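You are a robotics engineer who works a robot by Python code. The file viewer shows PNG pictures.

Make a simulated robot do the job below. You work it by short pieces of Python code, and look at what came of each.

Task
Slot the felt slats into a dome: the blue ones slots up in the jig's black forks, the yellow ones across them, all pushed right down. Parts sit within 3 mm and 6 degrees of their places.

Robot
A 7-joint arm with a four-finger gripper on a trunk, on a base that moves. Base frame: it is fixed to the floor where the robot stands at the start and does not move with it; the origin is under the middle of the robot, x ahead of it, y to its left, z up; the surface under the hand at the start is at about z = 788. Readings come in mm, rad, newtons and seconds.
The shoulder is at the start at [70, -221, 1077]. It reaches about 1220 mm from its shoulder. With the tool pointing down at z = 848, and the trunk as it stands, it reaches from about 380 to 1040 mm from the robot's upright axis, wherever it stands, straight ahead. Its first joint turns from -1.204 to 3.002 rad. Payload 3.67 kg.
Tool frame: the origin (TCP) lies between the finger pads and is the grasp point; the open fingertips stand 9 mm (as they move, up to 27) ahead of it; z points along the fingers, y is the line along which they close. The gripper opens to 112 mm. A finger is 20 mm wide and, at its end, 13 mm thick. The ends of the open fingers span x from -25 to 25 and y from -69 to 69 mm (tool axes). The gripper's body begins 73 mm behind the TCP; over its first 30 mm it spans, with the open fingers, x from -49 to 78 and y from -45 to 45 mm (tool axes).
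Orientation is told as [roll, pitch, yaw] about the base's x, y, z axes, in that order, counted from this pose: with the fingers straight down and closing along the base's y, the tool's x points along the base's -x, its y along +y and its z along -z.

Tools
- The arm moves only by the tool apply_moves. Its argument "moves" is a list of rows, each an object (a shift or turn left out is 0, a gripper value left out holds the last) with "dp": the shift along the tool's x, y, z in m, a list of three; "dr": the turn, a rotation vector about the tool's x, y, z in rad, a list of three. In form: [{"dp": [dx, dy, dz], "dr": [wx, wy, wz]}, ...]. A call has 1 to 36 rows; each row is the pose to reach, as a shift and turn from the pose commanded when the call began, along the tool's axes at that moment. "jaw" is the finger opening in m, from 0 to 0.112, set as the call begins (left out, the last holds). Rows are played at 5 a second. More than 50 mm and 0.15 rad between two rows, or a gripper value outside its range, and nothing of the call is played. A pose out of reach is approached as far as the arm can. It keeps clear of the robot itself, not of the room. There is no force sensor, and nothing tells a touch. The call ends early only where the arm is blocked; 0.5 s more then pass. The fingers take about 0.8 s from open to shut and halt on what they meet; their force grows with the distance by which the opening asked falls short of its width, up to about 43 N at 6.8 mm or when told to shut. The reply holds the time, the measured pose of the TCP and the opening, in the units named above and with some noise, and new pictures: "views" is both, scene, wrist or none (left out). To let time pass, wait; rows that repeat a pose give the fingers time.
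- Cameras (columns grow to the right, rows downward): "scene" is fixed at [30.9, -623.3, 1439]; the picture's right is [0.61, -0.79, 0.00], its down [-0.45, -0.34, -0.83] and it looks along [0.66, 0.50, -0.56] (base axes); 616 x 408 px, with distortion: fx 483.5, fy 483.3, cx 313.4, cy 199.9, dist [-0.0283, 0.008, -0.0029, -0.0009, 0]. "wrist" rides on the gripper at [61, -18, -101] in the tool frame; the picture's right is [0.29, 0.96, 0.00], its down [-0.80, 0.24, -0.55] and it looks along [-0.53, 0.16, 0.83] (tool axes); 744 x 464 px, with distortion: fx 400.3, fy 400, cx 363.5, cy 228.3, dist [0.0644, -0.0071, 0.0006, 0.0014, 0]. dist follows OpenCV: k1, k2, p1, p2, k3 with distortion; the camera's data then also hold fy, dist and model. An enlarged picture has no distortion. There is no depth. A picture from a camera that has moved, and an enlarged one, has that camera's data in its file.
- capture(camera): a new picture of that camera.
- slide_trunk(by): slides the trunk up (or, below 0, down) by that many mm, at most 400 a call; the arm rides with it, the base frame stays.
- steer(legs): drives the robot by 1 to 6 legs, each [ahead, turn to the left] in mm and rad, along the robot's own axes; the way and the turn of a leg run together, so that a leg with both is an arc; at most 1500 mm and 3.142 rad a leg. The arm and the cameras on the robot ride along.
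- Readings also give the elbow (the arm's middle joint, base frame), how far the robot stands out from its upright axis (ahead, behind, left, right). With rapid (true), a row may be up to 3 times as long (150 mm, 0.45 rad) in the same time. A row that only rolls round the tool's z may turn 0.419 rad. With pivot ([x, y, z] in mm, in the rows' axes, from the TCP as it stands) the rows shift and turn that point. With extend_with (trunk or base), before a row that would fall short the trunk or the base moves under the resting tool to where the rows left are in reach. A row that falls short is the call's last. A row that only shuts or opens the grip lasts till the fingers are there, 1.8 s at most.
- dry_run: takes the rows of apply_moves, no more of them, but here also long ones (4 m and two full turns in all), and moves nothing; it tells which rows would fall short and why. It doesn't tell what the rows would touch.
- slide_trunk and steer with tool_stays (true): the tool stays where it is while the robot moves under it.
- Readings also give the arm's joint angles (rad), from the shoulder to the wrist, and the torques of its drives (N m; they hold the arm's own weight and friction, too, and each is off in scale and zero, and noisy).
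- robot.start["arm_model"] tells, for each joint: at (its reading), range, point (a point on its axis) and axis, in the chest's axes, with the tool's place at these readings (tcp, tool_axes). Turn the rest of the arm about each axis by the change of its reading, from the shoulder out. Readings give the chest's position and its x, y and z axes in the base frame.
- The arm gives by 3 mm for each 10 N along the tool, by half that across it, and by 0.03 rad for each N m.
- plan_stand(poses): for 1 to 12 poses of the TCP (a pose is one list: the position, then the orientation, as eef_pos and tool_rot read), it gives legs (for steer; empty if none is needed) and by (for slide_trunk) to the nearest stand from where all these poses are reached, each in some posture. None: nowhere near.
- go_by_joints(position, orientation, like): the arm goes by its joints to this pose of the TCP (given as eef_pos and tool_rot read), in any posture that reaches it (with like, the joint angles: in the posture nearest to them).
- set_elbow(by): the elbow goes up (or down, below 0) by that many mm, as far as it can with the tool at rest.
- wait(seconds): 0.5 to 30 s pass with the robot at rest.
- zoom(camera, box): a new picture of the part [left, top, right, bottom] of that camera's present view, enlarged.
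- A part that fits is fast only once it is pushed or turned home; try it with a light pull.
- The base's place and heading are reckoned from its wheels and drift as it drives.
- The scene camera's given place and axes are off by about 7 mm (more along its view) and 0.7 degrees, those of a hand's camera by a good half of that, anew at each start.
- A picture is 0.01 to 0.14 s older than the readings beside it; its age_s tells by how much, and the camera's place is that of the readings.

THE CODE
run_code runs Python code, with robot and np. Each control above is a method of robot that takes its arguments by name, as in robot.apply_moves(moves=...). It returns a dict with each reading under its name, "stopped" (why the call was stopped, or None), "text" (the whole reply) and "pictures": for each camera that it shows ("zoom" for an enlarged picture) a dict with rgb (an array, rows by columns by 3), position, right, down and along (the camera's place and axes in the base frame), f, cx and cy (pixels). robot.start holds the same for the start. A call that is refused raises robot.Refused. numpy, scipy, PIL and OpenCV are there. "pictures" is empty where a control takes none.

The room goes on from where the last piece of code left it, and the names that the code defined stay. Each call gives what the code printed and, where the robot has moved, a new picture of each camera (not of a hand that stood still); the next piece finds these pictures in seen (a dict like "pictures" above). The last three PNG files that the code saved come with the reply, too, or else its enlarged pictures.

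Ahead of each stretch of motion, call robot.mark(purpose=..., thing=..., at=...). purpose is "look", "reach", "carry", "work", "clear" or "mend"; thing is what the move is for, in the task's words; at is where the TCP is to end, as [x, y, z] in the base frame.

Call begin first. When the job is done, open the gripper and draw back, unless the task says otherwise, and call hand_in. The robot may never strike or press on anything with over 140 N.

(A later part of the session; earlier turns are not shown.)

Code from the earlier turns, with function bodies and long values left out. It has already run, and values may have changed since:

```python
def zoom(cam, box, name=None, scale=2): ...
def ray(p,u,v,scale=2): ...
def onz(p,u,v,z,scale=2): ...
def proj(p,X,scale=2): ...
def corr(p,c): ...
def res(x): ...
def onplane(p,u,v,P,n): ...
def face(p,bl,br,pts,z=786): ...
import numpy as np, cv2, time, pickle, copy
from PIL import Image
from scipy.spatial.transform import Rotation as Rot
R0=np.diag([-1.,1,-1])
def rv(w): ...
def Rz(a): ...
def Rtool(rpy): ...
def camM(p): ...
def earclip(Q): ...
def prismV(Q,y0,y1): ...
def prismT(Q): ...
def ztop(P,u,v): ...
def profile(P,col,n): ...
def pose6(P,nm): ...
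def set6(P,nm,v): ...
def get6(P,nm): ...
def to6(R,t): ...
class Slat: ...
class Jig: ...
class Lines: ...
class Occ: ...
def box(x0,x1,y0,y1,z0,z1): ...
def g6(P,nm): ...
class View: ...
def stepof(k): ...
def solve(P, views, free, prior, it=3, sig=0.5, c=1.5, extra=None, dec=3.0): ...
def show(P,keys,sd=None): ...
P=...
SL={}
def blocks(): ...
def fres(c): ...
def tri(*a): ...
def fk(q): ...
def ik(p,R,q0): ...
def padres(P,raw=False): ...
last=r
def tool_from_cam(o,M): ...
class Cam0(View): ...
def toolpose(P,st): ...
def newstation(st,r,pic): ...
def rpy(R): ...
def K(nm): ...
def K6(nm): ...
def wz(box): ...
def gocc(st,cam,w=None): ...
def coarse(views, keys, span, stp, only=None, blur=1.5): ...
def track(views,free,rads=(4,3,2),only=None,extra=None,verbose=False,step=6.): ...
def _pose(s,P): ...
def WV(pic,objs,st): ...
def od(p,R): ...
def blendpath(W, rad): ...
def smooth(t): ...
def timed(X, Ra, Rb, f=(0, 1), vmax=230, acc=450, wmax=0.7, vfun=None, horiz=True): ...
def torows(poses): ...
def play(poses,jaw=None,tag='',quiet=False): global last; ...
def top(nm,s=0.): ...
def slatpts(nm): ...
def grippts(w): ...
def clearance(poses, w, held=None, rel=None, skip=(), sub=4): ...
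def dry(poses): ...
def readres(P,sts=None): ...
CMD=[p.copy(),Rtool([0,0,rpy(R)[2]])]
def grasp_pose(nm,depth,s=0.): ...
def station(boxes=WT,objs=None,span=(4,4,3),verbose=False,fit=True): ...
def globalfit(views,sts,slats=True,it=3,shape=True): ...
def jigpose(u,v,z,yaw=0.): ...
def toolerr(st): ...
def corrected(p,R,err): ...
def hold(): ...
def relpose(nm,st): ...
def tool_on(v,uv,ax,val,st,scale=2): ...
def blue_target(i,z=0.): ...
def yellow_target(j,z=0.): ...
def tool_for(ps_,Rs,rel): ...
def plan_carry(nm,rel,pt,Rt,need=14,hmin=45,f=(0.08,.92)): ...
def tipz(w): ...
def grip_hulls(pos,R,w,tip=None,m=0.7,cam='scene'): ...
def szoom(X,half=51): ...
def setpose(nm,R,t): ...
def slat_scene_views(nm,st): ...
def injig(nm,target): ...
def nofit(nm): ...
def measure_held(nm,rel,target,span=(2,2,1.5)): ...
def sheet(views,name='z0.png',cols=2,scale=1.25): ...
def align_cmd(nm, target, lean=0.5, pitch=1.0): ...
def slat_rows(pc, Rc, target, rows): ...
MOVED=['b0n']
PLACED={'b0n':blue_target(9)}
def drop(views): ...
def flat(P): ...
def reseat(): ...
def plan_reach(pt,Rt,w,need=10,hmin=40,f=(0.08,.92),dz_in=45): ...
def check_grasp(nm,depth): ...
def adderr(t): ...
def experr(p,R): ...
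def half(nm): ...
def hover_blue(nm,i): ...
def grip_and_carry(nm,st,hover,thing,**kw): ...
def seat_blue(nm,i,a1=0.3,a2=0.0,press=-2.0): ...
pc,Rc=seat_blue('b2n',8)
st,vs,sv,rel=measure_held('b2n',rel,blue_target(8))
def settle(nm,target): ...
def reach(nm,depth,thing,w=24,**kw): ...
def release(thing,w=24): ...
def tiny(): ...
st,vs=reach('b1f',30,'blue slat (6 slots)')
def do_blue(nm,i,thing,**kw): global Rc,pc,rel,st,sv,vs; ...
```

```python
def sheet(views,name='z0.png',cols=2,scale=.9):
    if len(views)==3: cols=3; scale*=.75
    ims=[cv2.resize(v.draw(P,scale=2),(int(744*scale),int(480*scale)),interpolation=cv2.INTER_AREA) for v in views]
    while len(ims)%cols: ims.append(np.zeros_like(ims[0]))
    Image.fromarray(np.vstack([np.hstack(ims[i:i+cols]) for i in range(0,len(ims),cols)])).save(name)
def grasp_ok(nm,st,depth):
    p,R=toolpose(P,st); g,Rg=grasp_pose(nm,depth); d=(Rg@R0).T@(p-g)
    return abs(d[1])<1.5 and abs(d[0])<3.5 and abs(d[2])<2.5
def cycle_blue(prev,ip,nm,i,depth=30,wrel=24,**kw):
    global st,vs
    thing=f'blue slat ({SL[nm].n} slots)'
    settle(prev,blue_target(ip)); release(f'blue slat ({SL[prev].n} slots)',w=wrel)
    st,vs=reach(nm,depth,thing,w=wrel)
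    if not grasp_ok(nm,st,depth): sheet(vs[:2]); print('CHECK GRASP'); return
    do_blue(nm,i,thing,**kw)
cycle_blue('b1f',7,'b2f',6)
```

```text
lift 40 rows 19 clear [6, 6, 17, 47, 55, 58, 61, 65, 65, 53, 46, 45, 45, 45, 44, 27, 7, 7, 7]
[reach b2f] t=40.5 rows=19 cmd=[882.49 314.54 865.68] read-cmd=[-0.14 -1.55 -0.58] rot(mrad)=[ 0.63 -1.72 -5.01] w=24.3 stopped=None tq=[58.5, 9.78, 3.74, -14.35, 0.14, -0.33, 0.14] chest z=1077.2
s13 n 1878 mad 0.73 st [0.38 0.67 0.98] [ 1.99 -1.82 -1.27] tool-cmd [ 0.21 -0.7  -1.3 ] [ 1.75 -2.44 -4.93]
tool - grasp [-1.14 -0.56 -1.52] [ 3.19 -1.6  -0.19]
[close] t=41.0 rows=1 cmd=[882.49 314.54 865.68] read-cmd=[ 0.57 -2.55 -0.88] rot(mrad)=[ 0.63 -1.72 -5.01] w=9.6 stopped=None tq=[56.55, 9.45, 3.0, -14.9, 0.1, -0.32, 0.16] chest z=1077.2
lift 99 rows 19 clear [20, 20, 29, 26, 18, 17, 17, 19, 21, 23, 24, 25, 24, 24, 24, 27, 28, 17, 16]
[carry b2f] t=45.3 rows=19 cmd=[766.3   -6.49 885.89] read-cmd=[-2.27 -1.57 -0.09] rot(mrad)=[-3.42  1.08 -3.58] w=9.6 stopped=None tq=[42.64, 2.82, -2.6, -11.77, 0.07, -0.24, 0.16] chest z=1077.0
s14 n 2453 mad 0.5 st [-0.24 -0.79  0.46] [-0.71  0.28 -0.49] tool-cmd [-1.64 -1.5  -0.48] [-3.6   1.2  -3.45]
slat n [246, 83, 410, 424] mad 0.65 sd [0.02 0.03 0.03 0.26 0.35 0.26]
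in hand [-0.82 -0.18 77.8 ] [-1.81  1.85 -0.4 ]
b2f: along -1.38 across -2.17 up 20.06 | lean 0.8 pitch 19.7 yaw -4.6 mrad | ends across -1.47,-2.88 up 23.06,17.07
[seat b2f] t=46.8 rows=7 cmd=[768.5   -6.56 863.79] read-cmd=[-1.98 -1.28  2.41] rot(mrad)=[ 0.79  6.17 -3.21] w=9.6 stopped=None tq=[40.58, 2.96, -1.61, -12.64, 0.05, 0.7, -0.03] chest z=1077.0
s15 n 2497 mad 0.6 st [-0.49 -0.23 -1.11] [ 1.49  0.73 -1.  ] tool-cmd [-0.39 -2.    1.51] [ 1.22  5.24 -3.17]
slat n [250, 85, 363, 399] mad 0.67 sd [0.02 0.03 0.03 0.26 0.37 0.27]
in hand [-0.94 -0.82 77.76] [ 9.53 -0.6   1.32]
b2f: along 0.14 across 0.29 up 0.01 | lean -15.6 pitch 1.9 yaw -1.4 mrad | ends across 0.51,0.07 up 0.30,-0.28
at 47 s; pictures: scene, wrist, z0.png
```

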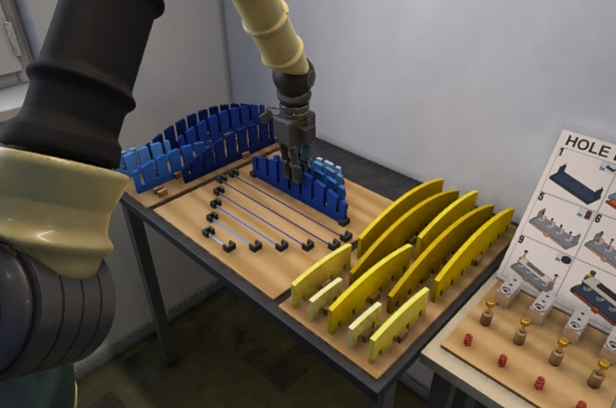

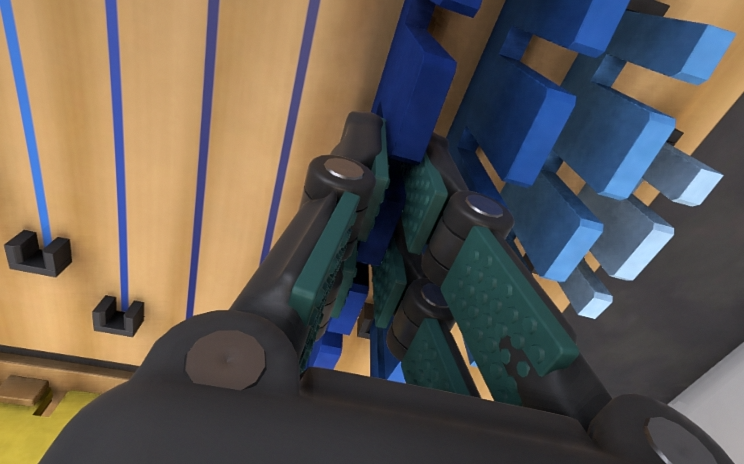

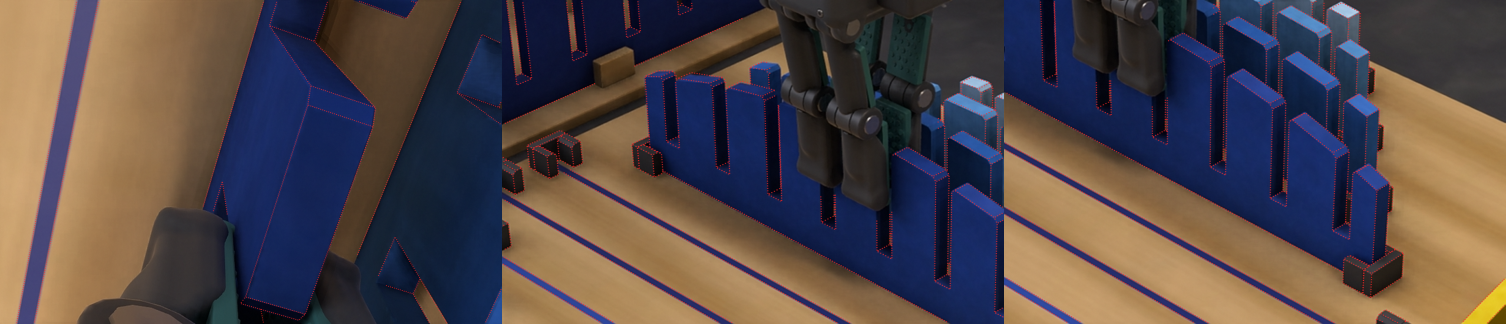

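```python
def temper(d,cap,g=0.4): return np.sign(d)*min(cap,g*abs(d))
def seat_blue(nm,i,a1=0.3,a2=0.0,press=-2.0):
    tg=blue_target(i); pc,Rc=align_cmd(nm,tg,lean=0.6); ph=7/(2*half(nm))
    b=temper((tg[1].T@(pose6(P,nm)[1]-tg[0]))[1],0.8)-0.15
    ps=slat_rows(pc,Rc,tg,[(-1.6,b,19,ph),(-1.4,b,14.2,ph),(a1,b,13.3,ph),(a1,b,9.5,ph*.65),(a2+.1,b,4,ph*.1),(a2,b,0,0),(a2,b,press,0)])
    robot.mark(purpose='work',thing='press blue slat into its forks',at=pc.round(1).tolist())
    play(ps,tag='seat '+nm); return pc,Rc
cycle_blue('b2f',6,'b0f',5)
```

```text
lift 40 rows 18 clear [5, 5, 18, 44, 52, 54, 55, 58, 61, 66, 71, 62, 54, 46, 31, 7, 7, 7]
[reach b0f] t=51.6 rows=18 cmd=[836.   232.97 869.62] read-cmd=[-0.86 -2.22 -0.92] rot(mrad)=[ 2.01 -1.56  0.65] w=24.2 stopped=None tq=[51.49, 8.23, 4.63, -14.94, 0.04, -0.35, 0.15] chest z=1077.7
s16 n 1286 mad 0.52 st [-0.61  1.37  0.13] [-0.    0.1   0.33] tool-cmd [-0.27 -0.94 -0.08] [ 2.65 -1.18  2.35]
tool - grasp [-1.02 -0.63  0.36] [2.59 0.45 6.94]
[close] t=52.1 rows=1 cmd=[836.   232.97 869.62] read-cmd=[-0.46 -2.31 -1.32] rot(mrad)=[2.21 0.43 0.65] w=9.2 stopped=None tq=[52.62, 8.86, 5.37, -14.17, 0.03, -0.06, 0.15] chest z=1077.7
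lift 99 rows 19 clear [33, 33, 34, 43, 59, 52, 47, 41, 35, 29, 25, 21, 17, 17, 16, 20, 26, 15, 15]
[carry b0f] t=56.5 rows=19 cmd=[729.92  -2.34 890.7 ] read-cmd=[-1.02 -2.36  0.8 ] rot(mrad)=[ 2.37  2.3  -2.43] w=9.2 stopped=None tq=[40.5, 4.06, -0.98, -12.66, 0.3, -0.33, 0.11] chest z=1077.4
s17 n 2887 mad 0.56 st [-0.04 -0.49  0.64] [-1.03  0.01 -1.34] tool-cmd [-0.42 -2.97  0.56] [ 1.41  0.85 -3.85]
slat n [175, 77, 351, 564, 392] mad 0.46 sd [0.03 0.02 0.03 0.37 0.25 0.2 ]
in hand [-0.63  0.06 81.52] [-5.61 -0.14 -0.68]
b0f: along -0.98 across 0.96 up 22.20 | lean 5.2 pitch 23.1 yaw -0.9 mrad | ends across 1.13,0.80 up 26.59,17.81
[seat b0f] t=58.0 rows=7 cmd=[729.54  -1.41 866.43] read-cmd=[-1.34 -2.7   1.76] rot(mrad)=[ 0.77 -3.73 -2.38] w=9.2 stopped=None tq=[38.04, 6.39, 0.51, -12.27, 0.14, 0.44, -0.16] chest z=1077.7
s18 n 2763 mad 0.53 st [-0.94  0.76  0.83] [-1.   -1.89 -0.33] tool-cmd [-0.58 -2.36  2.73] [ 0.3  -3.29 -1.65]
slat n [213, 80, 348, 562, 375] mad 0.57 sd [0.02 0.02 0.03 0.25 0.26 0.21]
in hand [-0.56 -0.05 81.58] [-3.36  1.11  1.16]
b0f: along -0.60 across 0.24 up 0.05 | lean 4.0 pitch 0.6 yaw 0.4 mrad | ends across 0.16,0.32 up 0.16,-0.06
at 58 s; pictures: scene, wrist, z0.png
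```

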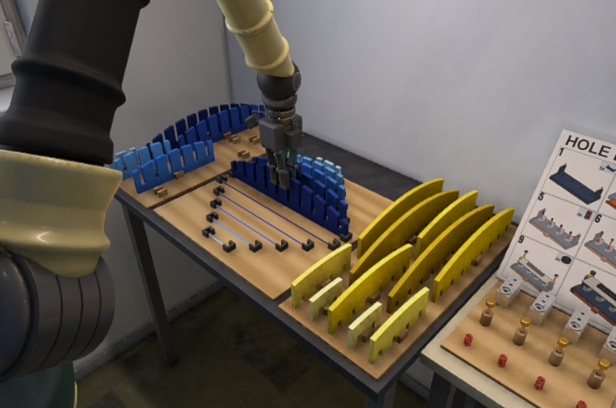

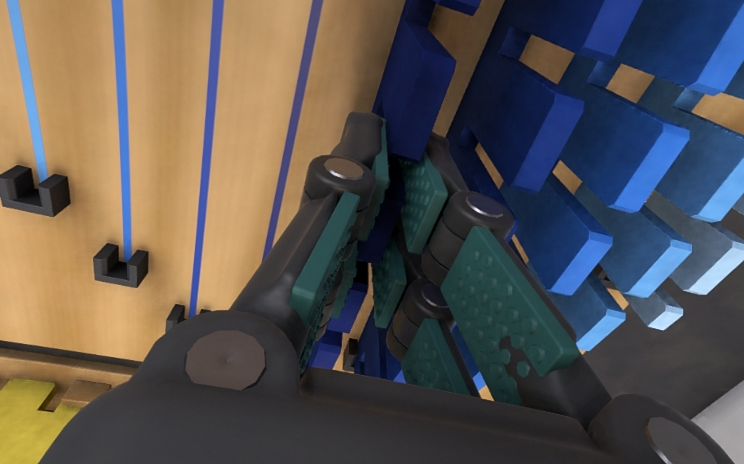

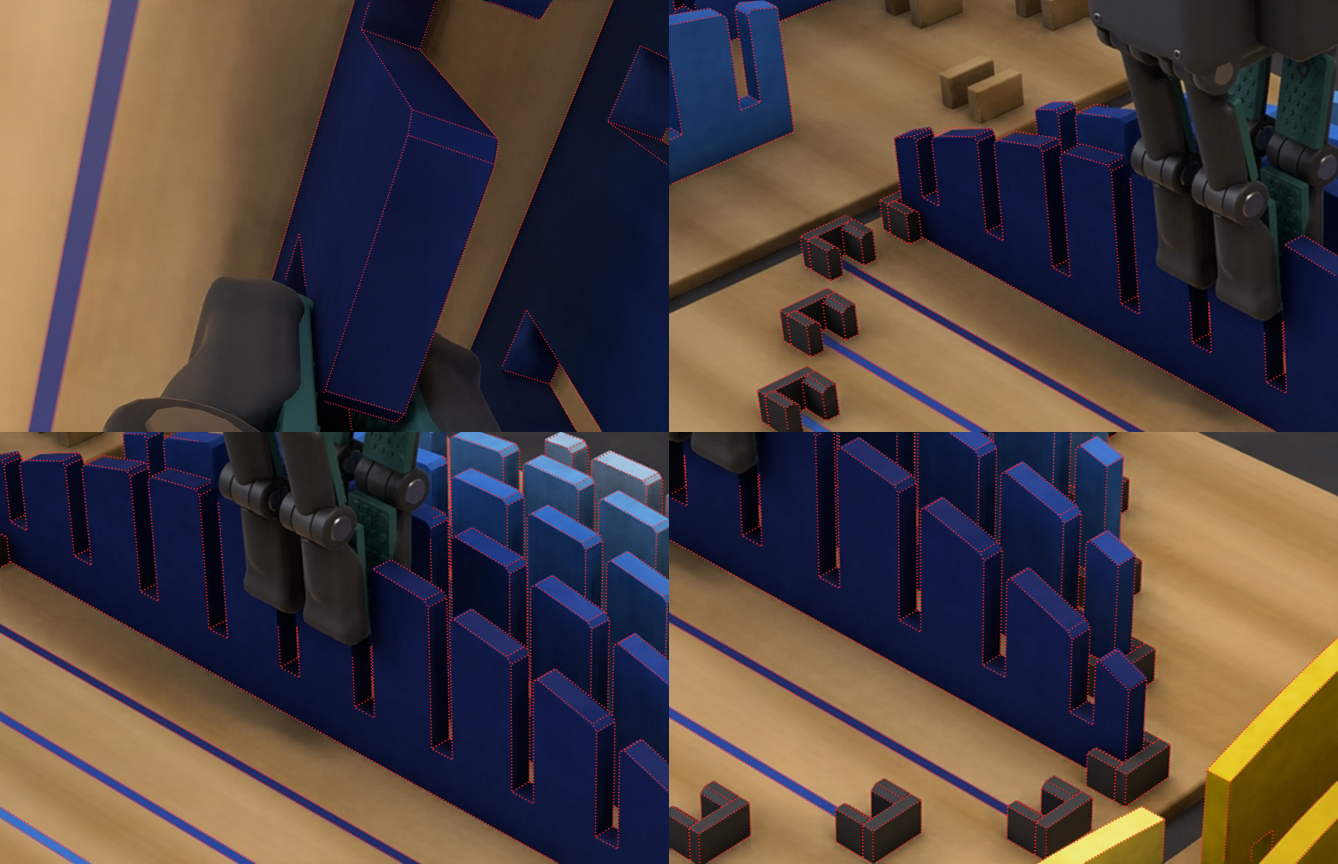

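```python
cycle_blue('b0f',5,'b4f',4)
```

```text
lift 40 rows 19 clear [7, 7, 16, 43, 52, 56, 62, 71, 80, 82, 78, 76, 68, 54, 48, 29, 6, 6, 6]
[reach b4f] t=63.1 rows=19 cmd=[855.05 404.67 870.02] read-cmd=[ 1.25 -0.17  0.28] rot(mrad)=[-1.74 -0.61 -3.91] w=24.4 stopped=None tq=[56.7, 11.12, 3.0, -16.77, 0.16, -0.27, 0.19] chest z=1077.3
s19 n 546 mad 0.54 st [ 0.42  0.35 -0.89] [ 2.02 -0.76  0.15] tool-cmd [0.47 1.17 0.4 ] [-1.39 -0.93 -3.41]
tool - grasp [-0.04  1.77  1.24] [-2.62  0.72  0.36]
CHECK GRASP
at 63 s; pictures: scene, wrist, z0.png
```

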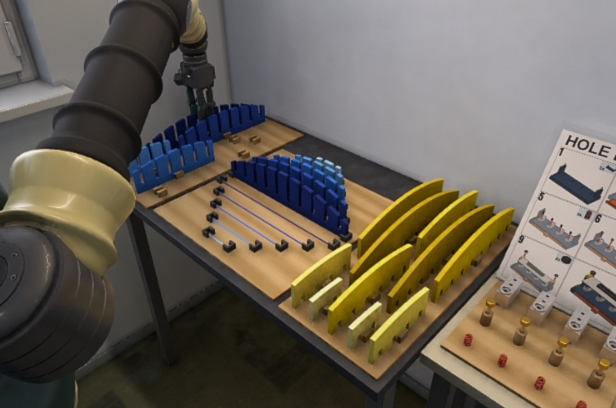

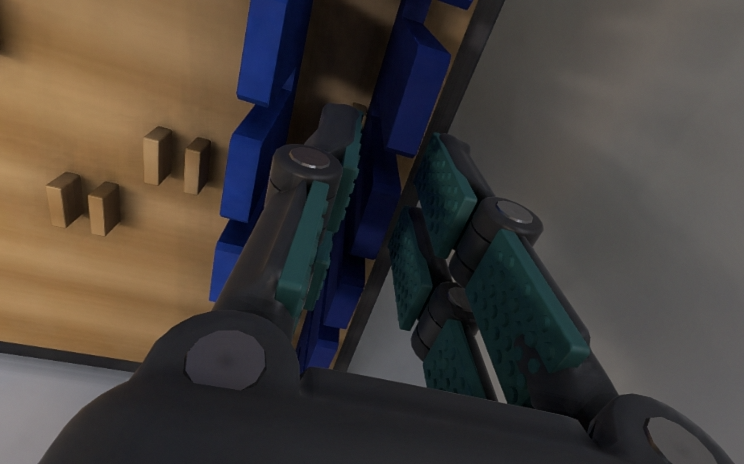

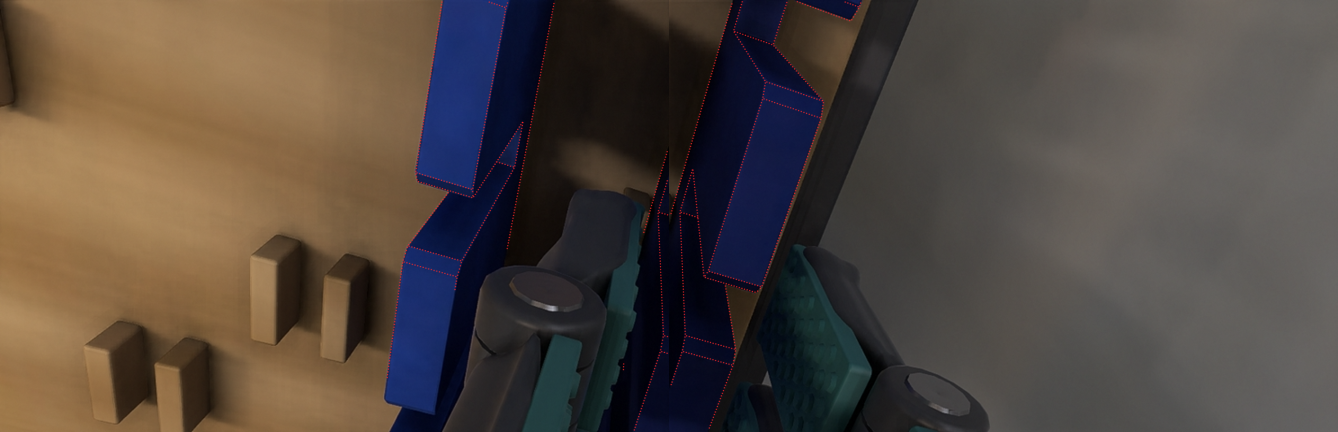

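```python
def grip_and_carry(nm,st,hover,thing,**kw):
    rel=relpose(nm,st); w=Rot.from_matrix(rel[0]@R0).as_rotvec()
    off=(rel[1]+rel[0]@[0,0,rel[1][2]-27])[1]
    rel=(rv([0,w[1],0])@R0,np.array([rel[1][0],0,rel[1][2]-0.3]))
    if abs(off)>0.9:
        p=CMD[0]+CMD[1]@[0,off-temper(off,.8),0]; play([(p,CMD[1].copy())]*2,jaw=0,tag='close')
        if last['grip_width']>11: play(hold(),jaw=0,tag='close')
    else: play(hold(),jaw=0,tag='close')
    assert 7<last['grip_width']<11
    MOVED.append(nm)
    pt,Rt=tool_for(*hover,rel); pc,Rc=corrected(pt,Rt,experr(pt,Rt))
    ps=plan_carry(nm,rel,pc,Rc,**kw); d=dry(ps); assert d.startswith('every'),d
    robot.mark(purpose='carry',thing=thing,at=pt.round(1).tolist())
    play(ps,tag='carry '+nm)
    return rel
def grasp_ok(nm,st,depth):
    p,R=toolpose(P,st); g,Rg=grasp_pose(nm,depth); d=(Rg@R0).T@(p-g)
    return abs(d[1])<3 and abs(d[0])<3.5 and abs(d[2])<2.5
do_blue('b4f',4,'blue slat (10 slots)')
```

```text
[close] t=63.6 rows=2 cmd=[854.95 403.66 870.02] read-cmd=[ 1.97 -1.05  0.88] rot(mrad)=[-1.74 -0.61 -5.91] w=8.9 stopped=None tq=[56.54, 11.19, 2.46, -16.29, 0.15, -0.08, 0.05] chest z=1077.2
lift 105 rows 20 clear [20, 20, 29, 17, 21, 41, 39, 35, 33, 32, 32, 29, 22, 20, 19, 18, 24, 24, 15, 15]
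[carry b4f] t=68.1 rows=20 cmd=[691.28   1.79 891.42] read-cmd=[-2.11 -2.67  1.88] rot(mrad)=[ 1.99 -2.37  2.45] w=8.9 stopped=None tq=[38.19, 4.37, -1.05, -9.59, 0.18, -0.18, 0.08] chest z=1077.4
s20 n 2861 mad 0.46 st [-1.57  0.35  0.75] [-1.57 -2.09 -1.01] tool-cmd [-0.94 -2.53  0.73] [ 1.32 -1.9   2.5 ]
slat n [226, 96, 344, 535, 371] mad 0.43 sd [0.02 0.02 0.02 0.23 0.25 0.19]
in hand [ 0.92 -0.7  82.67] [ 8.29 -0.33 -1.25]
b4f: along -2.67 across -0.89 up 21.97 | lean -5.7 pitch 19.9 yaw 7.2 mrad | ends across -2.25,0.47 up 25.77,18.16
[seat b4f] t=69.7 rows=7 cmd=[691.28   0.73 867.44] read-cmd=[ 0.09 -0.91  2.76] rot(mrad)=[ 2.84 -3.04  0.65] w=8.9 stopped=None tq=[33.43, 0.81, -1.84, -9.91, 0.2, -0.55, 0.45] chest z=1078.8
s21 n 2685 mad 0.49 st [-1.21 -0.75  0.51] [-1.   -2.61  1.4 ] tool-cmd [-0.54 -1.94  2.81] [ 1.2  -5.52  0.97]
slat n [220, 105, 350, 549, 355] mad 0.41 sd [0.02 0.02 0.02 0.23 0.25 0.2 ]
in hand [ 0.88 -0.67 82.65] [ 7.8  -0.88 -1.25]
b4f: along -0.59 across 0.19 up 0.05 | lean 1.8 pitch -0.3 yaw -1.6 mrad | ends across 0.49,-0.11 up 0.01,0.10
at 70 s; pictures: scene, wrist, z0.png
```

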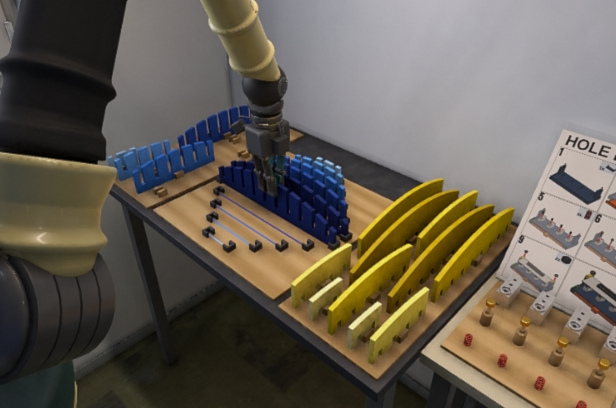

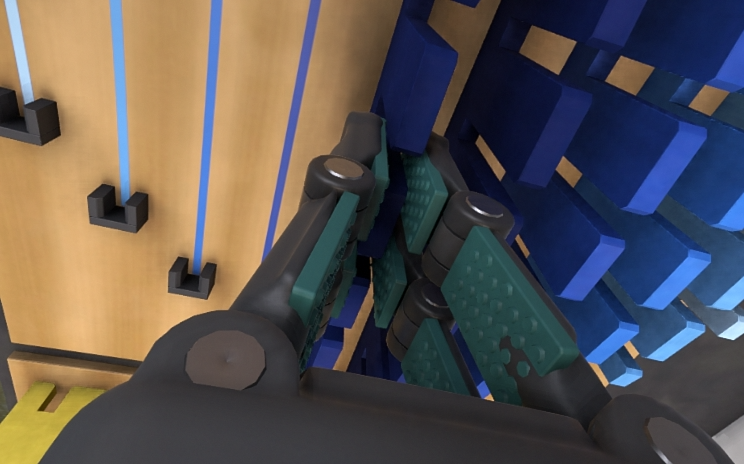

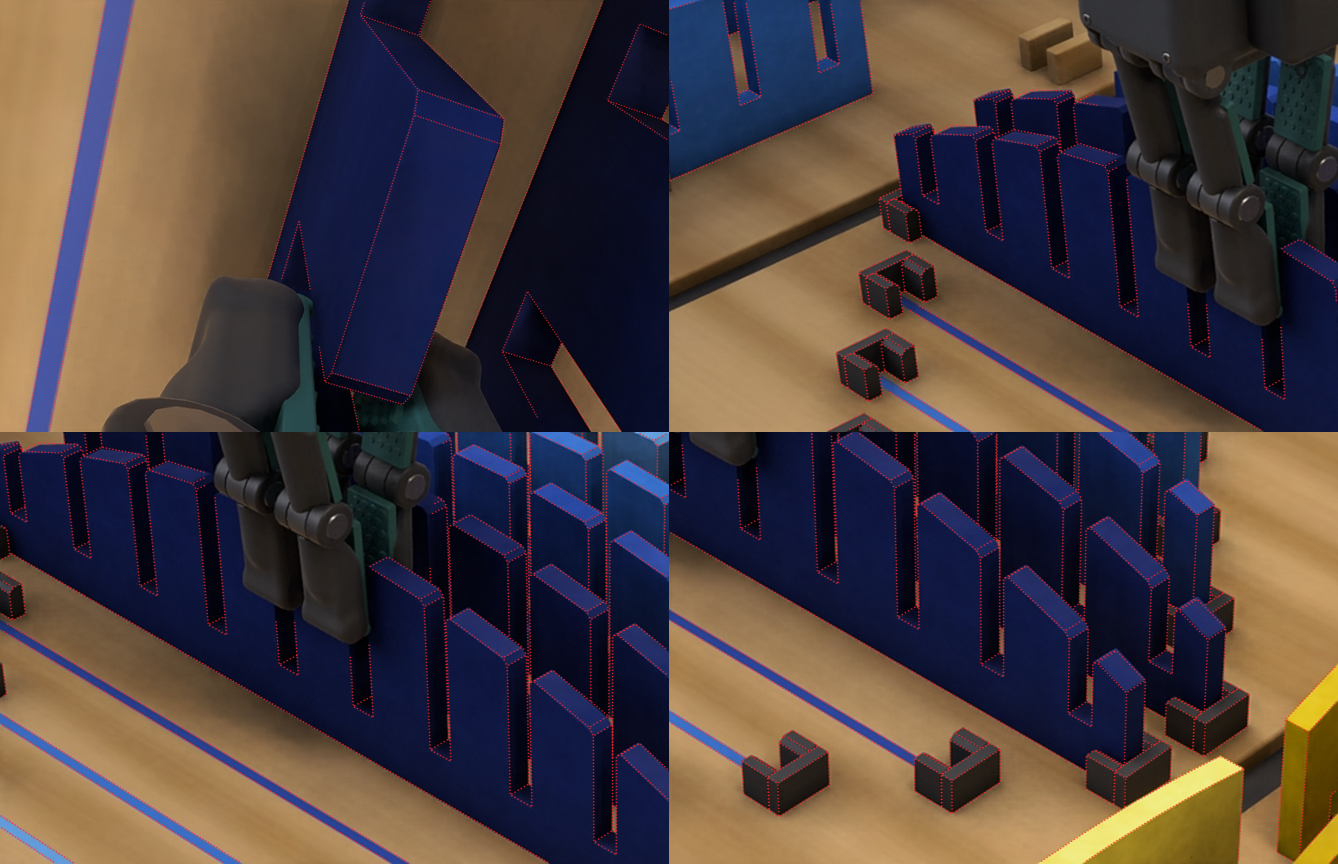

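```python
cycle_blue('b4f',4,'b3f',3)
```

```text
lift 40 rows 19 clear [7, 7, 15, 41, 48, 51, 55, 61, 70, 76, 81, 80, 81, 65, 47, 28, 7, 7, 7]
[reach b3f] t=74.8 rows=19 cmd=[888.13 357.22 866.52] read-cmd=[-0.29 -0.19  0.58] rot(mrad)=[-2.42 -1.47 -1.75] w=24.3 stopped=None tq=[59.35, 10.98, 3.88, -16.49, 0.03, -0.36, 0.04] chest z=1075.7
s22 n 389 mad 0.36 st [ 0.03  1.11 -0.01] [ 5.24 -1.05 -1.26] tool-cmd [ 0.15  1.71 -1.04] [ 2.3  -1.94  0.36]
tool - grasp [-0.41  1.79 -0.42] [1.74 0.02 4.58]
[close] t=75.3 rows=2 cmd=[888.02 356.12 866.52] read-cmd=[-0.36 -0.99 -0.02] rot(mrad)=[-2.42 -1.47 -1.75] w=9.2 stopped=None tq=[57.38, 10.05, 4.03, -15.87, 0.28, -0.38, 0.04] chest z=1075.7
lift 105 rows 20 clear [30, 30, 29, 39, 43, 37, 34, 33, 33, 33, 34, 27, 22, 19, 20, 18, 20, 20, 15, 15]
[carry b3f] t=79.7 rows=20 cmd=[653.71   5.84 886.16] read-cmd=[ 1.03 -1.58 -1.26] rot(mrad)=[-0.54  0.91  0.08] w=9.2 stopped=None tq=[36.46, 6.0, -1.51, -10.58, 0.05, -0.34, 0.01] chest z=1076.0
s23 n 2684 mad 0.47 st [-0.03 -0.27 -0.64] [-1.99 -1.71 -0.43] tool-cmd [ 0.08 -2.49 -1.08] [-1.47 -0.67 -0.43]
slat n [132, 58, 423, 434] mad 0.31 sd [0.04 0.04 0.04 0.42 0.35 0.23]
in hand [-0.81 -0.36 78.8 ] [ 0.49  0.66 -0.74]
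b3f: along -1.04 across 0.55 up 18.73 | lean -0.8 pitch 20.9 yaw -0.9 mrad | ends across 0.68,0.41 up 21.92,15.54
[seat b3f] t=81.3 rows=7 cmd=[653.26   6.52 865.37] read-cmd=[-0.52 -2.27  0.93] rot(mrad)=[-0.01 -2.67 -0.83] w=9.2 stopped=None tq=[33.17, 7.26, -0.46, -8.48, 0.0, -0.24, -0.07] chest z=1076.1
s24 n 2319 mad 0.53 st [-1.79  0.35  0.3 ] [-1.29 -0.8  -0.89] tool-cmd [-0.53 -2.05  1.24] [-2.46 -2.52 -1.47]
slat n [276, 108, 406, 406] mad 0.39 sd [0.02 0.03 0.03 0.23 0.32 0.22]
in hand [-0.53 -0.22 79.05] [-0.1   0.8  -1.66]
b3f: along -0.61 across -0.30 up 0.02 | lean 2.2 pitch -0.7 yaw -0.1 mrad | ends across -0.27,-0.32 up -0.08,0.12
at 81 s; pictures: scene, wrist, z0.png
```

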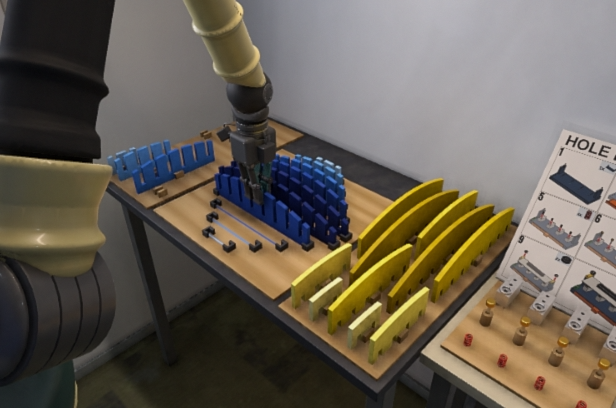

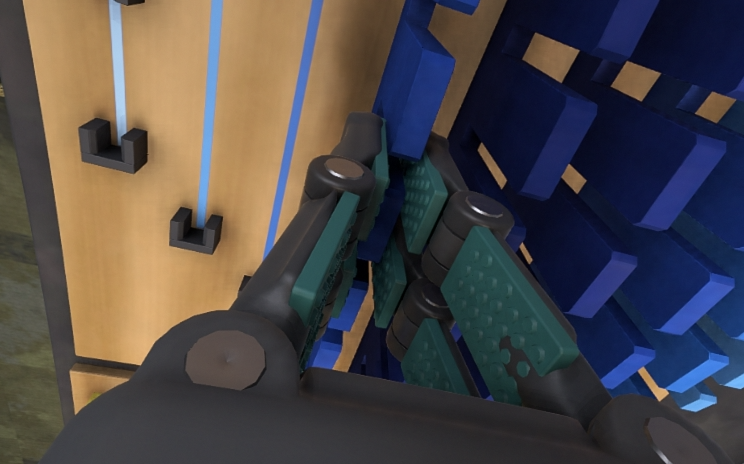

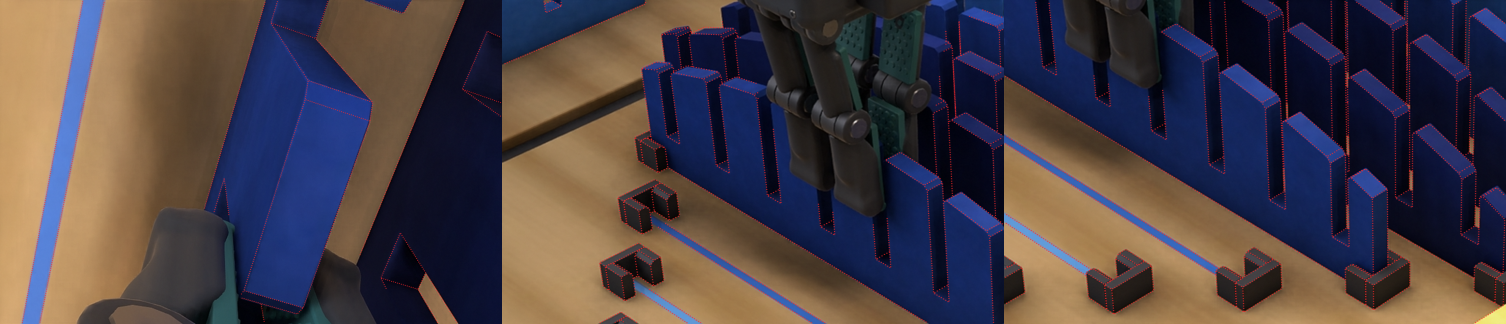

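```python
seat_blue.__defaults__=(0.5,0.3,-2.0)
def hover_blue(nm,i):
    pt,Rt=blue_target(i); ph=7/(2*half(nm)); return pt+Rt@[-1.7,0,22.5],Rt@rv([0,ph,0])
cycle_blue('b3f',3,'b1n',2)
```

```text
lift 40 rows 18 clear [7, 7, 15, 36, 41, 45, 48, 52, 55, 59, 64, 68, 57, 47, 29, 6, 6, 6]
[reach b1n] t=86.0 rows=18 cmd=[660.49 294.19 859.07] read-cmd=[-0.1  -0.77 -0.57] rot(mrad)=[-0.9   0.5  -2.85] w=24.5 stopped=None tq=[42.74, 15.37, 5.42, -12.55, 0.21, -0.17, 0.0] chest z=1076.2
s25 n 1779 mad 0.39 st [-0.96  1.48  0.98] [-0.52  2.29 -0.6 ] tool-cmd [-0.94 -0.02 -0.09] [-1.41  0.81 -1.34]
tool - grasp [-0.32 -0.63 -0.25] [ 0.46  2.25 -3.31]
[close] t=86.5 rows=1 cmd=[660.49 294.19 859.07] read-cmd=[-0.   -0.67 -0.87] rot(mrad)=[-0.9   0.5  -2.85] w=9.1 stopped=None tq=[43.05, 15.13, 4.07, -11.53, 0.12, -0.11, 0.05] chest z=1076.2
lift 105 rows 19 clear [61, 64, 71, 83, 65, 54, 41, 33, 27, 21, 19, 19, 21, 21, 25, 28, 20, 15, 15]
[carry b1n] t=90.7 rows=19 cmd=[615.08   9.61 881.97] read-cmd=[-0.58 -0.42 -2.27] rot(mrad)=[0.9  0.07 2.71] w=9.1 stopped=None tq=[33.64, 7.2, -0.7, -9.15, 0.31, -0.39, 0.17] chest z=1075.9
s26 n 2362 mad 0.46 st [-1.31 -0.58  0.19] [-0.25 -0.83 -0.84] tool-cmd [-0.18 -1.46 -1.09] [-0.1  -0.8   2.04]
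slat n [277, 116, 369, 384] mad 0.53 sd [0.02 0.03 0.03 0.27 0.36 0.21]
in hand [-0.35  0.02 70.76] [-5.83 -2.62 -2.89]
b1n: along -2.86 across -0.14 up 22.60 | lean 5.8 pitch 30.5 yaw 5.0 mrad | ends across -0.72,0.44 up 26.08,19.12
[seat b1n] t=92.3 rows=7 cmd=[615.16   8.62 857.35] read-cmd=[-0.16 -0.33  1.25] rot(mrad)=[-2.74 -0.96  1.76] w=9.1 stopped=None tq=[32.06, 6.93, -0.62, -8.82, 0.2, -0.09, -0.02] chest z=1076.0
s27 n 2012 mad 0.49 st [-0.99  0.78  0.06] [ 0.51 -2.84  0.41] tool-cmd [-0.15 -1.8   1.02] [-0.69 -2.02  1.21]
slat n [280, 118, 354, 352] mad 0.44 sd [0.02 0.03 0.03 0.24 0.37 0.22]
in hand [-0.28  0.   70.79] [-6.24 -2.2  -2.89]
b1n: along 0.56 across -0.05 up 0.03 | lean 4.1 pitch -0.0 yaw -0.8 mrad | ends across 0.05,-0.14 up 0.03,0.04
at 92 s; pictures: scene, wrist, z0.png
```

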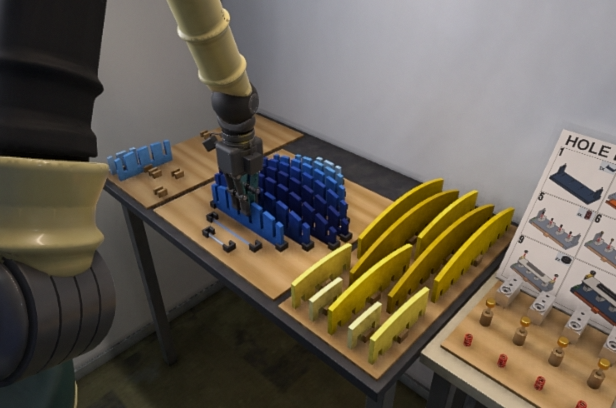

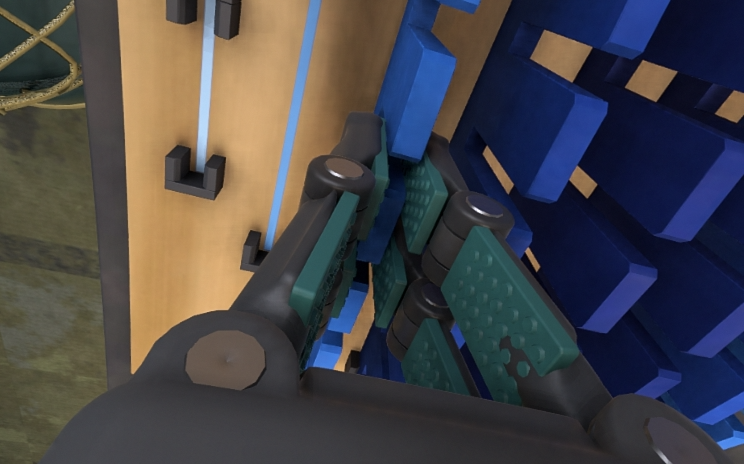

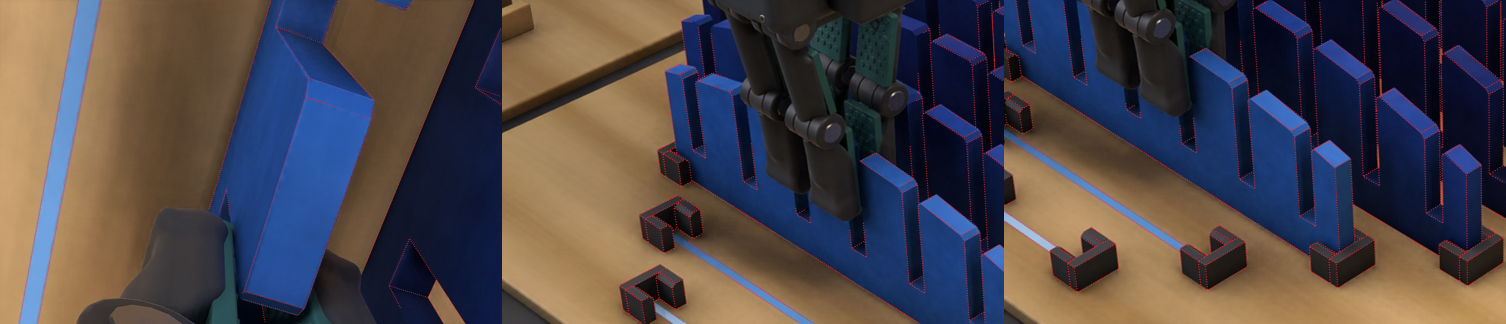

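```python
seat_blue.__defaults__=(0.3,0.05,-2.0)
cycle_blue('b1n',2,'b3n',1,depth=26)
```

```text
lift 40 rows 18 clear [5, 7, 12, 31, 37, 42, 49, 56, 62, 72, 80, 88, 68, 50, 33, 7, 7, 7]
[reach b3n] t=97.1 rows=18 cmd=[631.72 384.01 852.93] read-cmd=[-0.56 -0.99 -0.63] rot(mrad)=[ 1.92  0.97 -1.33] w=24.3 stopped=None tq=[43.08, 18.86, 5.3, -13.83, 0.08, -0.35, 0.13] chest z=1076.8
s28 n 695 mad 0.49 st [-1.27  0.63 -0.38] [ 1.93 -1.05 -0.66] tool-cmd [-1.14  0.37 -1.  ] [ 5.02 -0.46 -0.35]
tool - grasp [-0.6  -0.15 -1.19] [ 7.24  1.91 -1.96]
[close] t=97.9 rows=1 cmd=[631.72 384.01 852.93] read-cmd=[-0.06 -1.19 -0.73] rot(mrad)=[ 1.92  0.97 -1.33] w=9.1 stopped=None tq=[43.09, 18.76, 4.11, -13.77, 0.0, -0.24, -0.03] chest z=1076.8
lift 93 rows 19 clear [21, 22, 35, 60, 94, 77, 64, 45, 37, 31, 27, 22, 19, 18, 22, 28, 20, 16, 16]
[carry b3n] t=102.1 rows=19 cmd=[577.2   12.4  875.13] read-cmd=[-1.41 -2.89 -0.23] rot(mrad)=[ 0.58  3.15 -0.46] w=9.1 stopped=None tq=[32.36, 4.92, -0.01, -8.74, 0.05, -0.45, -0.07] chest z=1076.8
s29 n 2012 mad 0.5 st [-1.03 -1.13 -0.43] [2.16 1.03 0.23] tool-cmd [-1.36 -2.92 -0.72] [0.13 4.86 1.23]
slat n [273, 105, 253] mad 0.5 sd [0.02 0.03 0.04 0.28 0.56 0.33]
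in hand [-0.   -0.34 64.23] [-0.32 -2.31 -2.31]
b3n: along -1.06 across -1.73 up 22.71 | lean -5.3 pitch 45.1 yaw 1.9 mrad | ends across -1.87,-1.60 up 26.14,19.27
[seat b3n] t=103.8 rows=7 cmd=[578.08  14.13 850.36] read-cmd=[ 0.11 -3.3   2.64] rot(mrad)=[ 0.23 -0.56  2.2 ] w=9.1 stopped=None tq=[29.59, 8.82, -1.85, -7.99, 0.17, -0.25, 0.2] chest z=1076.8
s30 n 1992 mad 0.59 st [-0.96  1.2   0.13] [ 1.09 -1.22  0.71] tool-cmd [-0.43 -2.83  1.48] [ 0.36 -1.24  2.67]
slat n [267, 106, 213] mad 0.45 sd [0.02 0.04 0.04 0.3  0.62 0.33]
in hand [-0.03 -0.34 64.26] [ 1.13 -2.64 -2.66]
b3n: along -0.19 across 0.46 up 0.03 | lean 2.5 pitch 0.6 yaw 2.0 mrad | ends across 0.31,0.61 up 0.08,-0.01
at 104 s; pictures: scene, wrist, z0.png
```

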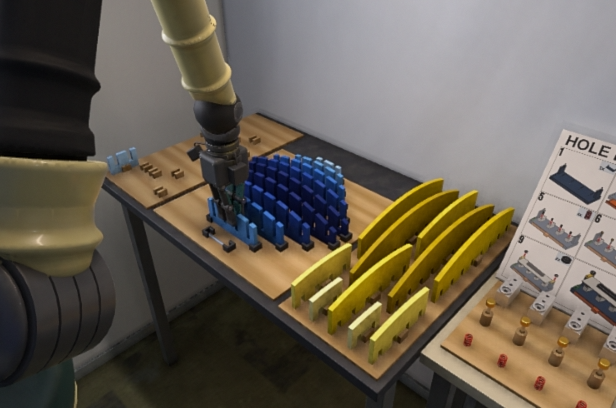

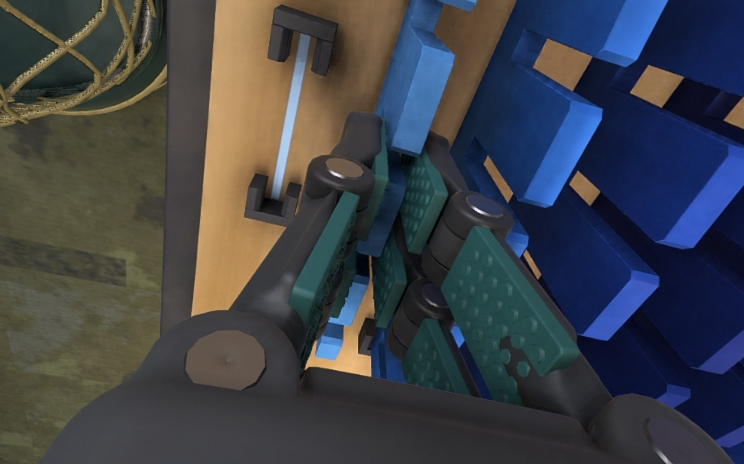

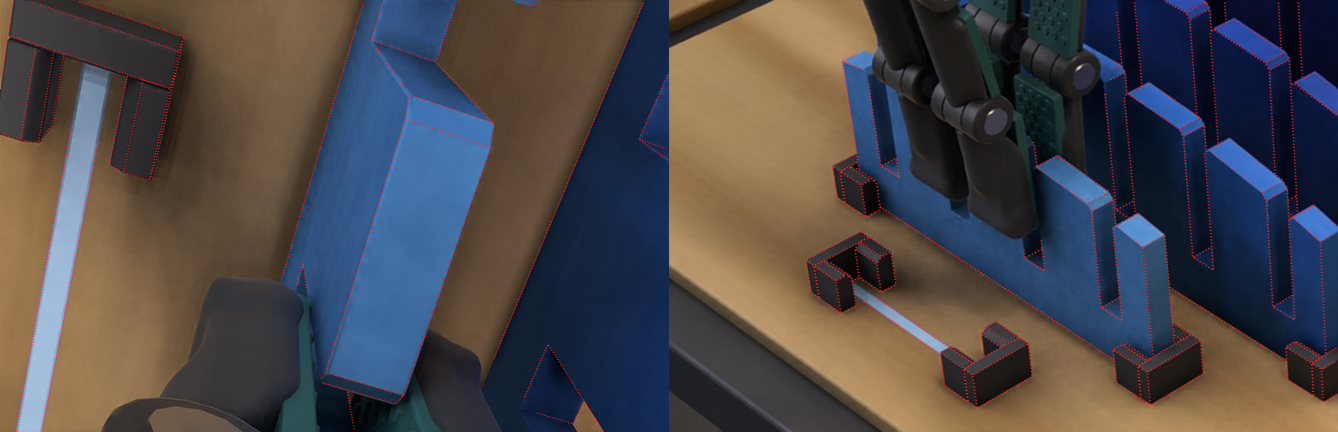

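```python
cycle_blue('b3n',1,'b4n',0,depth=23)
```

```text
lift 76 rows 19 clear [4, 7, 10, 33, 40, 47, 53, 65, 79, 93, 109, 117, 96, 75, 57, 34, 8, 7, 7]
[reach b4n] t=108.7 rows=19 cmd=[598.89 431.12 842.93] read-cmd=[-0.46 -1.33 -1.53] rot(mrad)=[-4.97  1.13  0.21] w=24.4 stopped=None tq=[43.52, 19.13, 6.97, -12.14, 0.09, -0.25, 0.03] chest z=1076.4
s31 n 307 mad 0.29 st [-0.78  0.51 -0.66] [1.7  0.55 3.3 ] tool-cmd [-1.3   0.03 -2.65] [-0.26 -0.34  4.13]
tool - grasp [-0.3  -0.39 -1.99] [-3.16  0.02  4.  ]
[close] t=109.2 rows=1 cmd=[598.89 431.12 842.93] read-cmd=[ 0.14 -1.53 -3.03] rot(mrad)=[-3.08 -0.07  0.21] w=9.0 stopped=None tq=[43.92, 19.13, 6.51, -12.85, 0.29, -0.34, -0.03] chest z=1076.5
lift 45 rows 17 clear [221, 226, 198, 163, 138, 119, 99, 85, 68, 51, 38, 16, 15, 17, 15, 15, 15]
[carry b4n] t=113.2 rows=17 cmd=[539.98  15.25 863.06] read-cmd=[ 0.98 -0.29  1.34] rot(mrad)=[-2.97  2.79  0.97] w=9.0 stopped=None tq=[28.96, 4.0, 0.67, -7.63, 0.14, -0.32, 0.17] chest z=1076.7
s32 n 1685 mad 0.65 st [-1.95 -0.76 -0.17] [ 0.39  1.14 -1.47] tool-cmd [-0.71 -0.47  0.94] [-3.07  5.36  2.06]
slat n [168, 96, 93] mad 0.41 sd [0.03 0.03 0.06 0.48 0.6  0.55]
in hand [ 0.44 -0.04 53.05] [-8.    7.08 -3.26]
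b4n: along -4.52 across 0.01 up 23.65 | lean 6.6 pitch 95.7 yaw 3.7 mrad | ends across -0.14,0.16 up 27.29,20.01
CHECK
at 113 s; pictures: scene, wrist, z0.png
```

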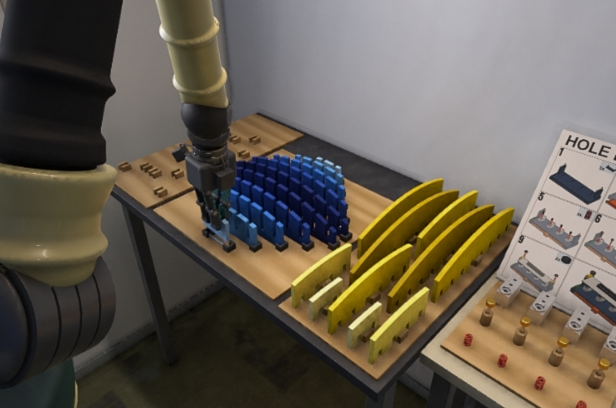

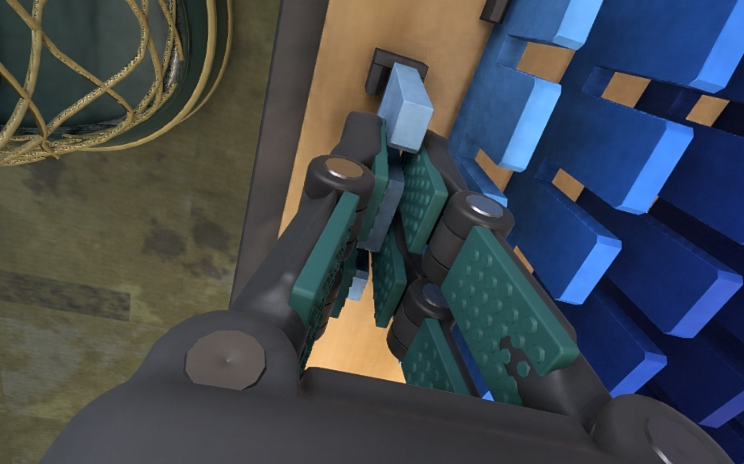

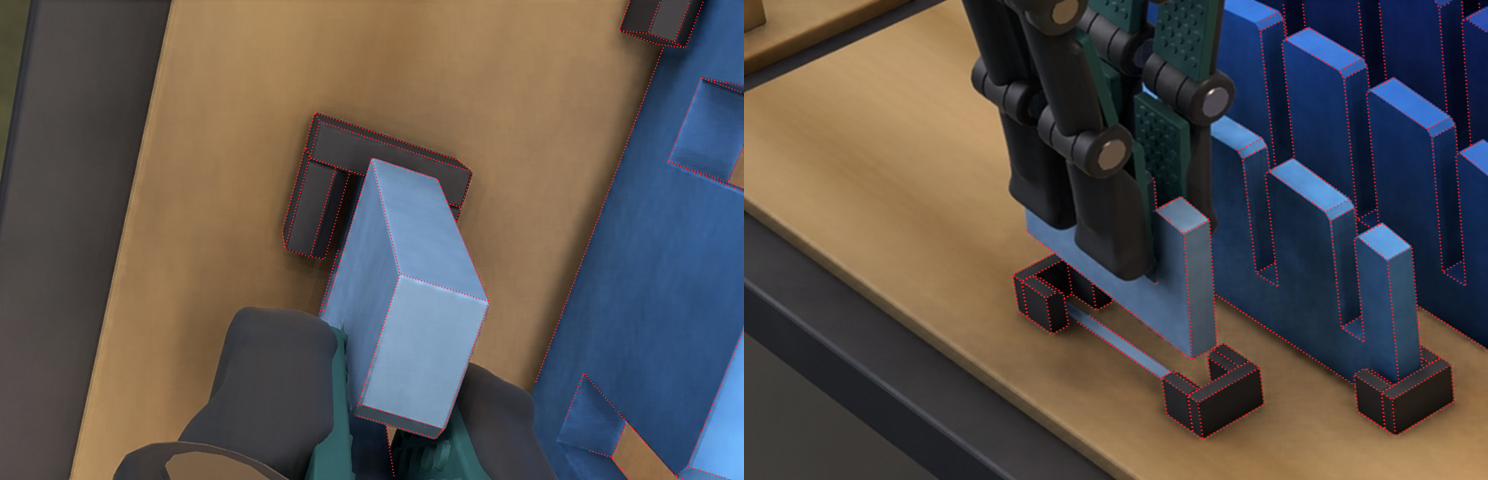

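```python
pc,Rc=seat_blue('b4n',0,a1=0.1,a2=0.1)
st,vs,sv,rel=measure_held('b4n',rel,blue_target(0))
sheet([vs[4]]+sv,scale=.9)
```

```text
[seat b4n] t=114.8 rows=7 cmd=[540.06  15.6  837.61] read-cmd=[ 0.1  -1.04  3.79] rot(mrad)=[-0.32  1.85 -3.42] w=9.0 stopped=None tq=[25.2, 6.15, -1.62, -4.89, -0.21, -0.71, 0.07] chest z=1077.4
s33 n 1564 mad 0.7 st [-0.96 -1.78  1.43] [-1.47  1.92 -1.51] tool-cmd [-0.7  -1.17  3.47] [ 0.24  3.93 -3.27]
slat n [135, 95, 61] mad 0.52 sd [0.04 0.08 0.08 0.76 1.36 0.72]
in hand [ 0.47 -0.06 53.13] [-7.13  7.88 -2.86]
b4n: along 0.68 across -0.02 up 0.41 | lean 3.0 pitch 4.2 yaw -5.1 mrad | ends across 0.18,-0.22 up 0.57,0.25
at 115 s; pictures: scene, wrist, z0.png
```

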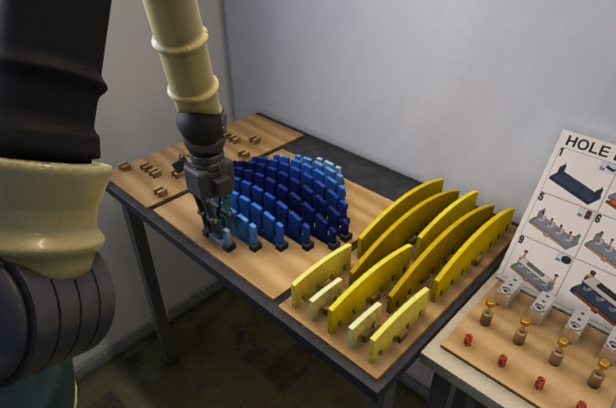

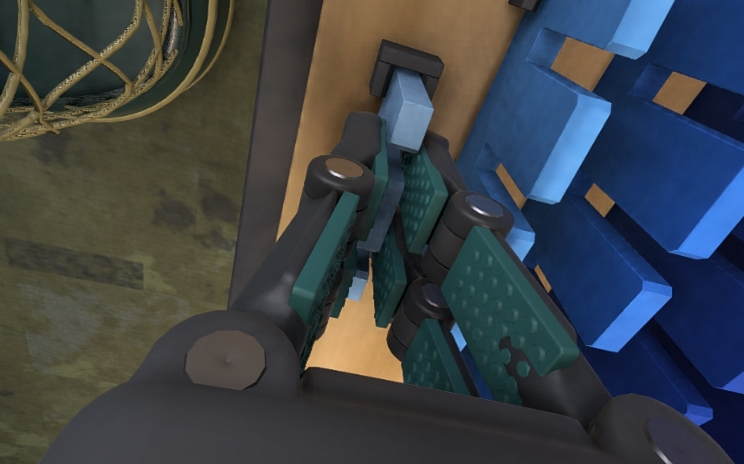

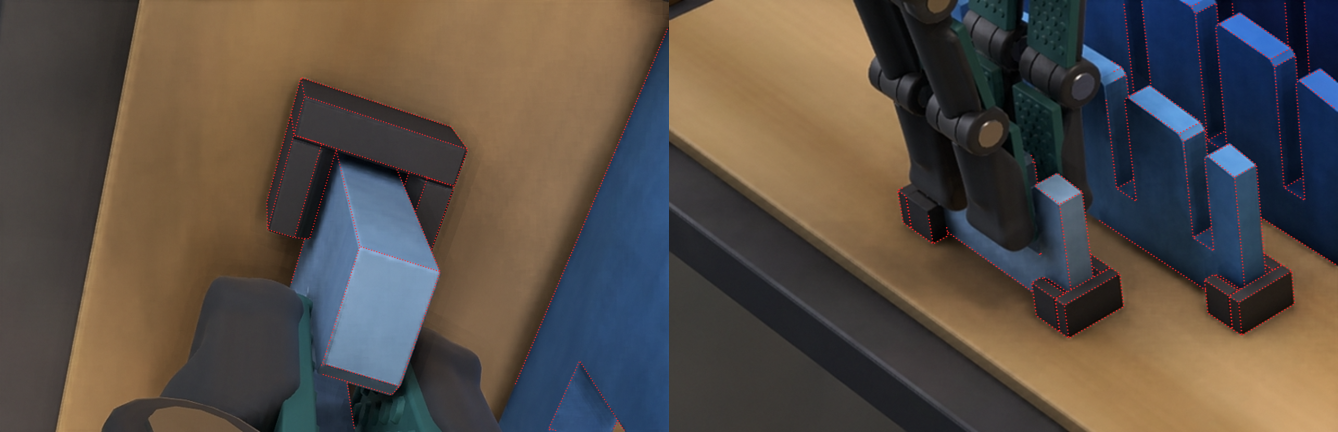

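```python
settle('b4n',blue_target(0))
for nm in('y1n','y3n','y4n','y0n'):
    g,Rg=grasp_pose(nm,10); print(nm,dry([(g+[0,0,120],Rg),(g,Rg)]))
release('blue slat (2 slots)',w=22)
st,vs=reach('y1f',14,'yellow slat (10 notches)',w=22)
sheet(vs[:2],scale=.8)
```

```text
y1n every row is in reach
y3n every row is in reach
y4n every row is in reach
y0n every row is in reach
lift 40 rows 19 clear [4, 5, 12, 47, 58, 58, 57, 58, 61, 63, 65, 71, 65, 59, 50, 40, 14, 5, 5]
[reach y1f] t=120.0 rows=19 cmd=[ 779.82 -301.4   885.58] read-cmd=[-2.2  -2.37 -1.98] rot(mrad)=[-0.24 -1.04 -1.94] w=22.5 stopped=None tq=[31.67, -23.5, 11.14, -9.81, 0.28, -0.24, 0.19] chest z=1076.4
s34 n 1870 mad 0.49 st [ 0.22 -0.27 -0.59] [ 1.17 -0.88 -1.6 ] tool-cmd [-0.06 -1.68 -1.59] [-0.15 -1.12 -2.46]
tool - grasp [ 0.34 -0.4  -1.19] [ 0.09 -1.07 -2.46]
at 120 s; pictures: scene, wrist, z0.png
```

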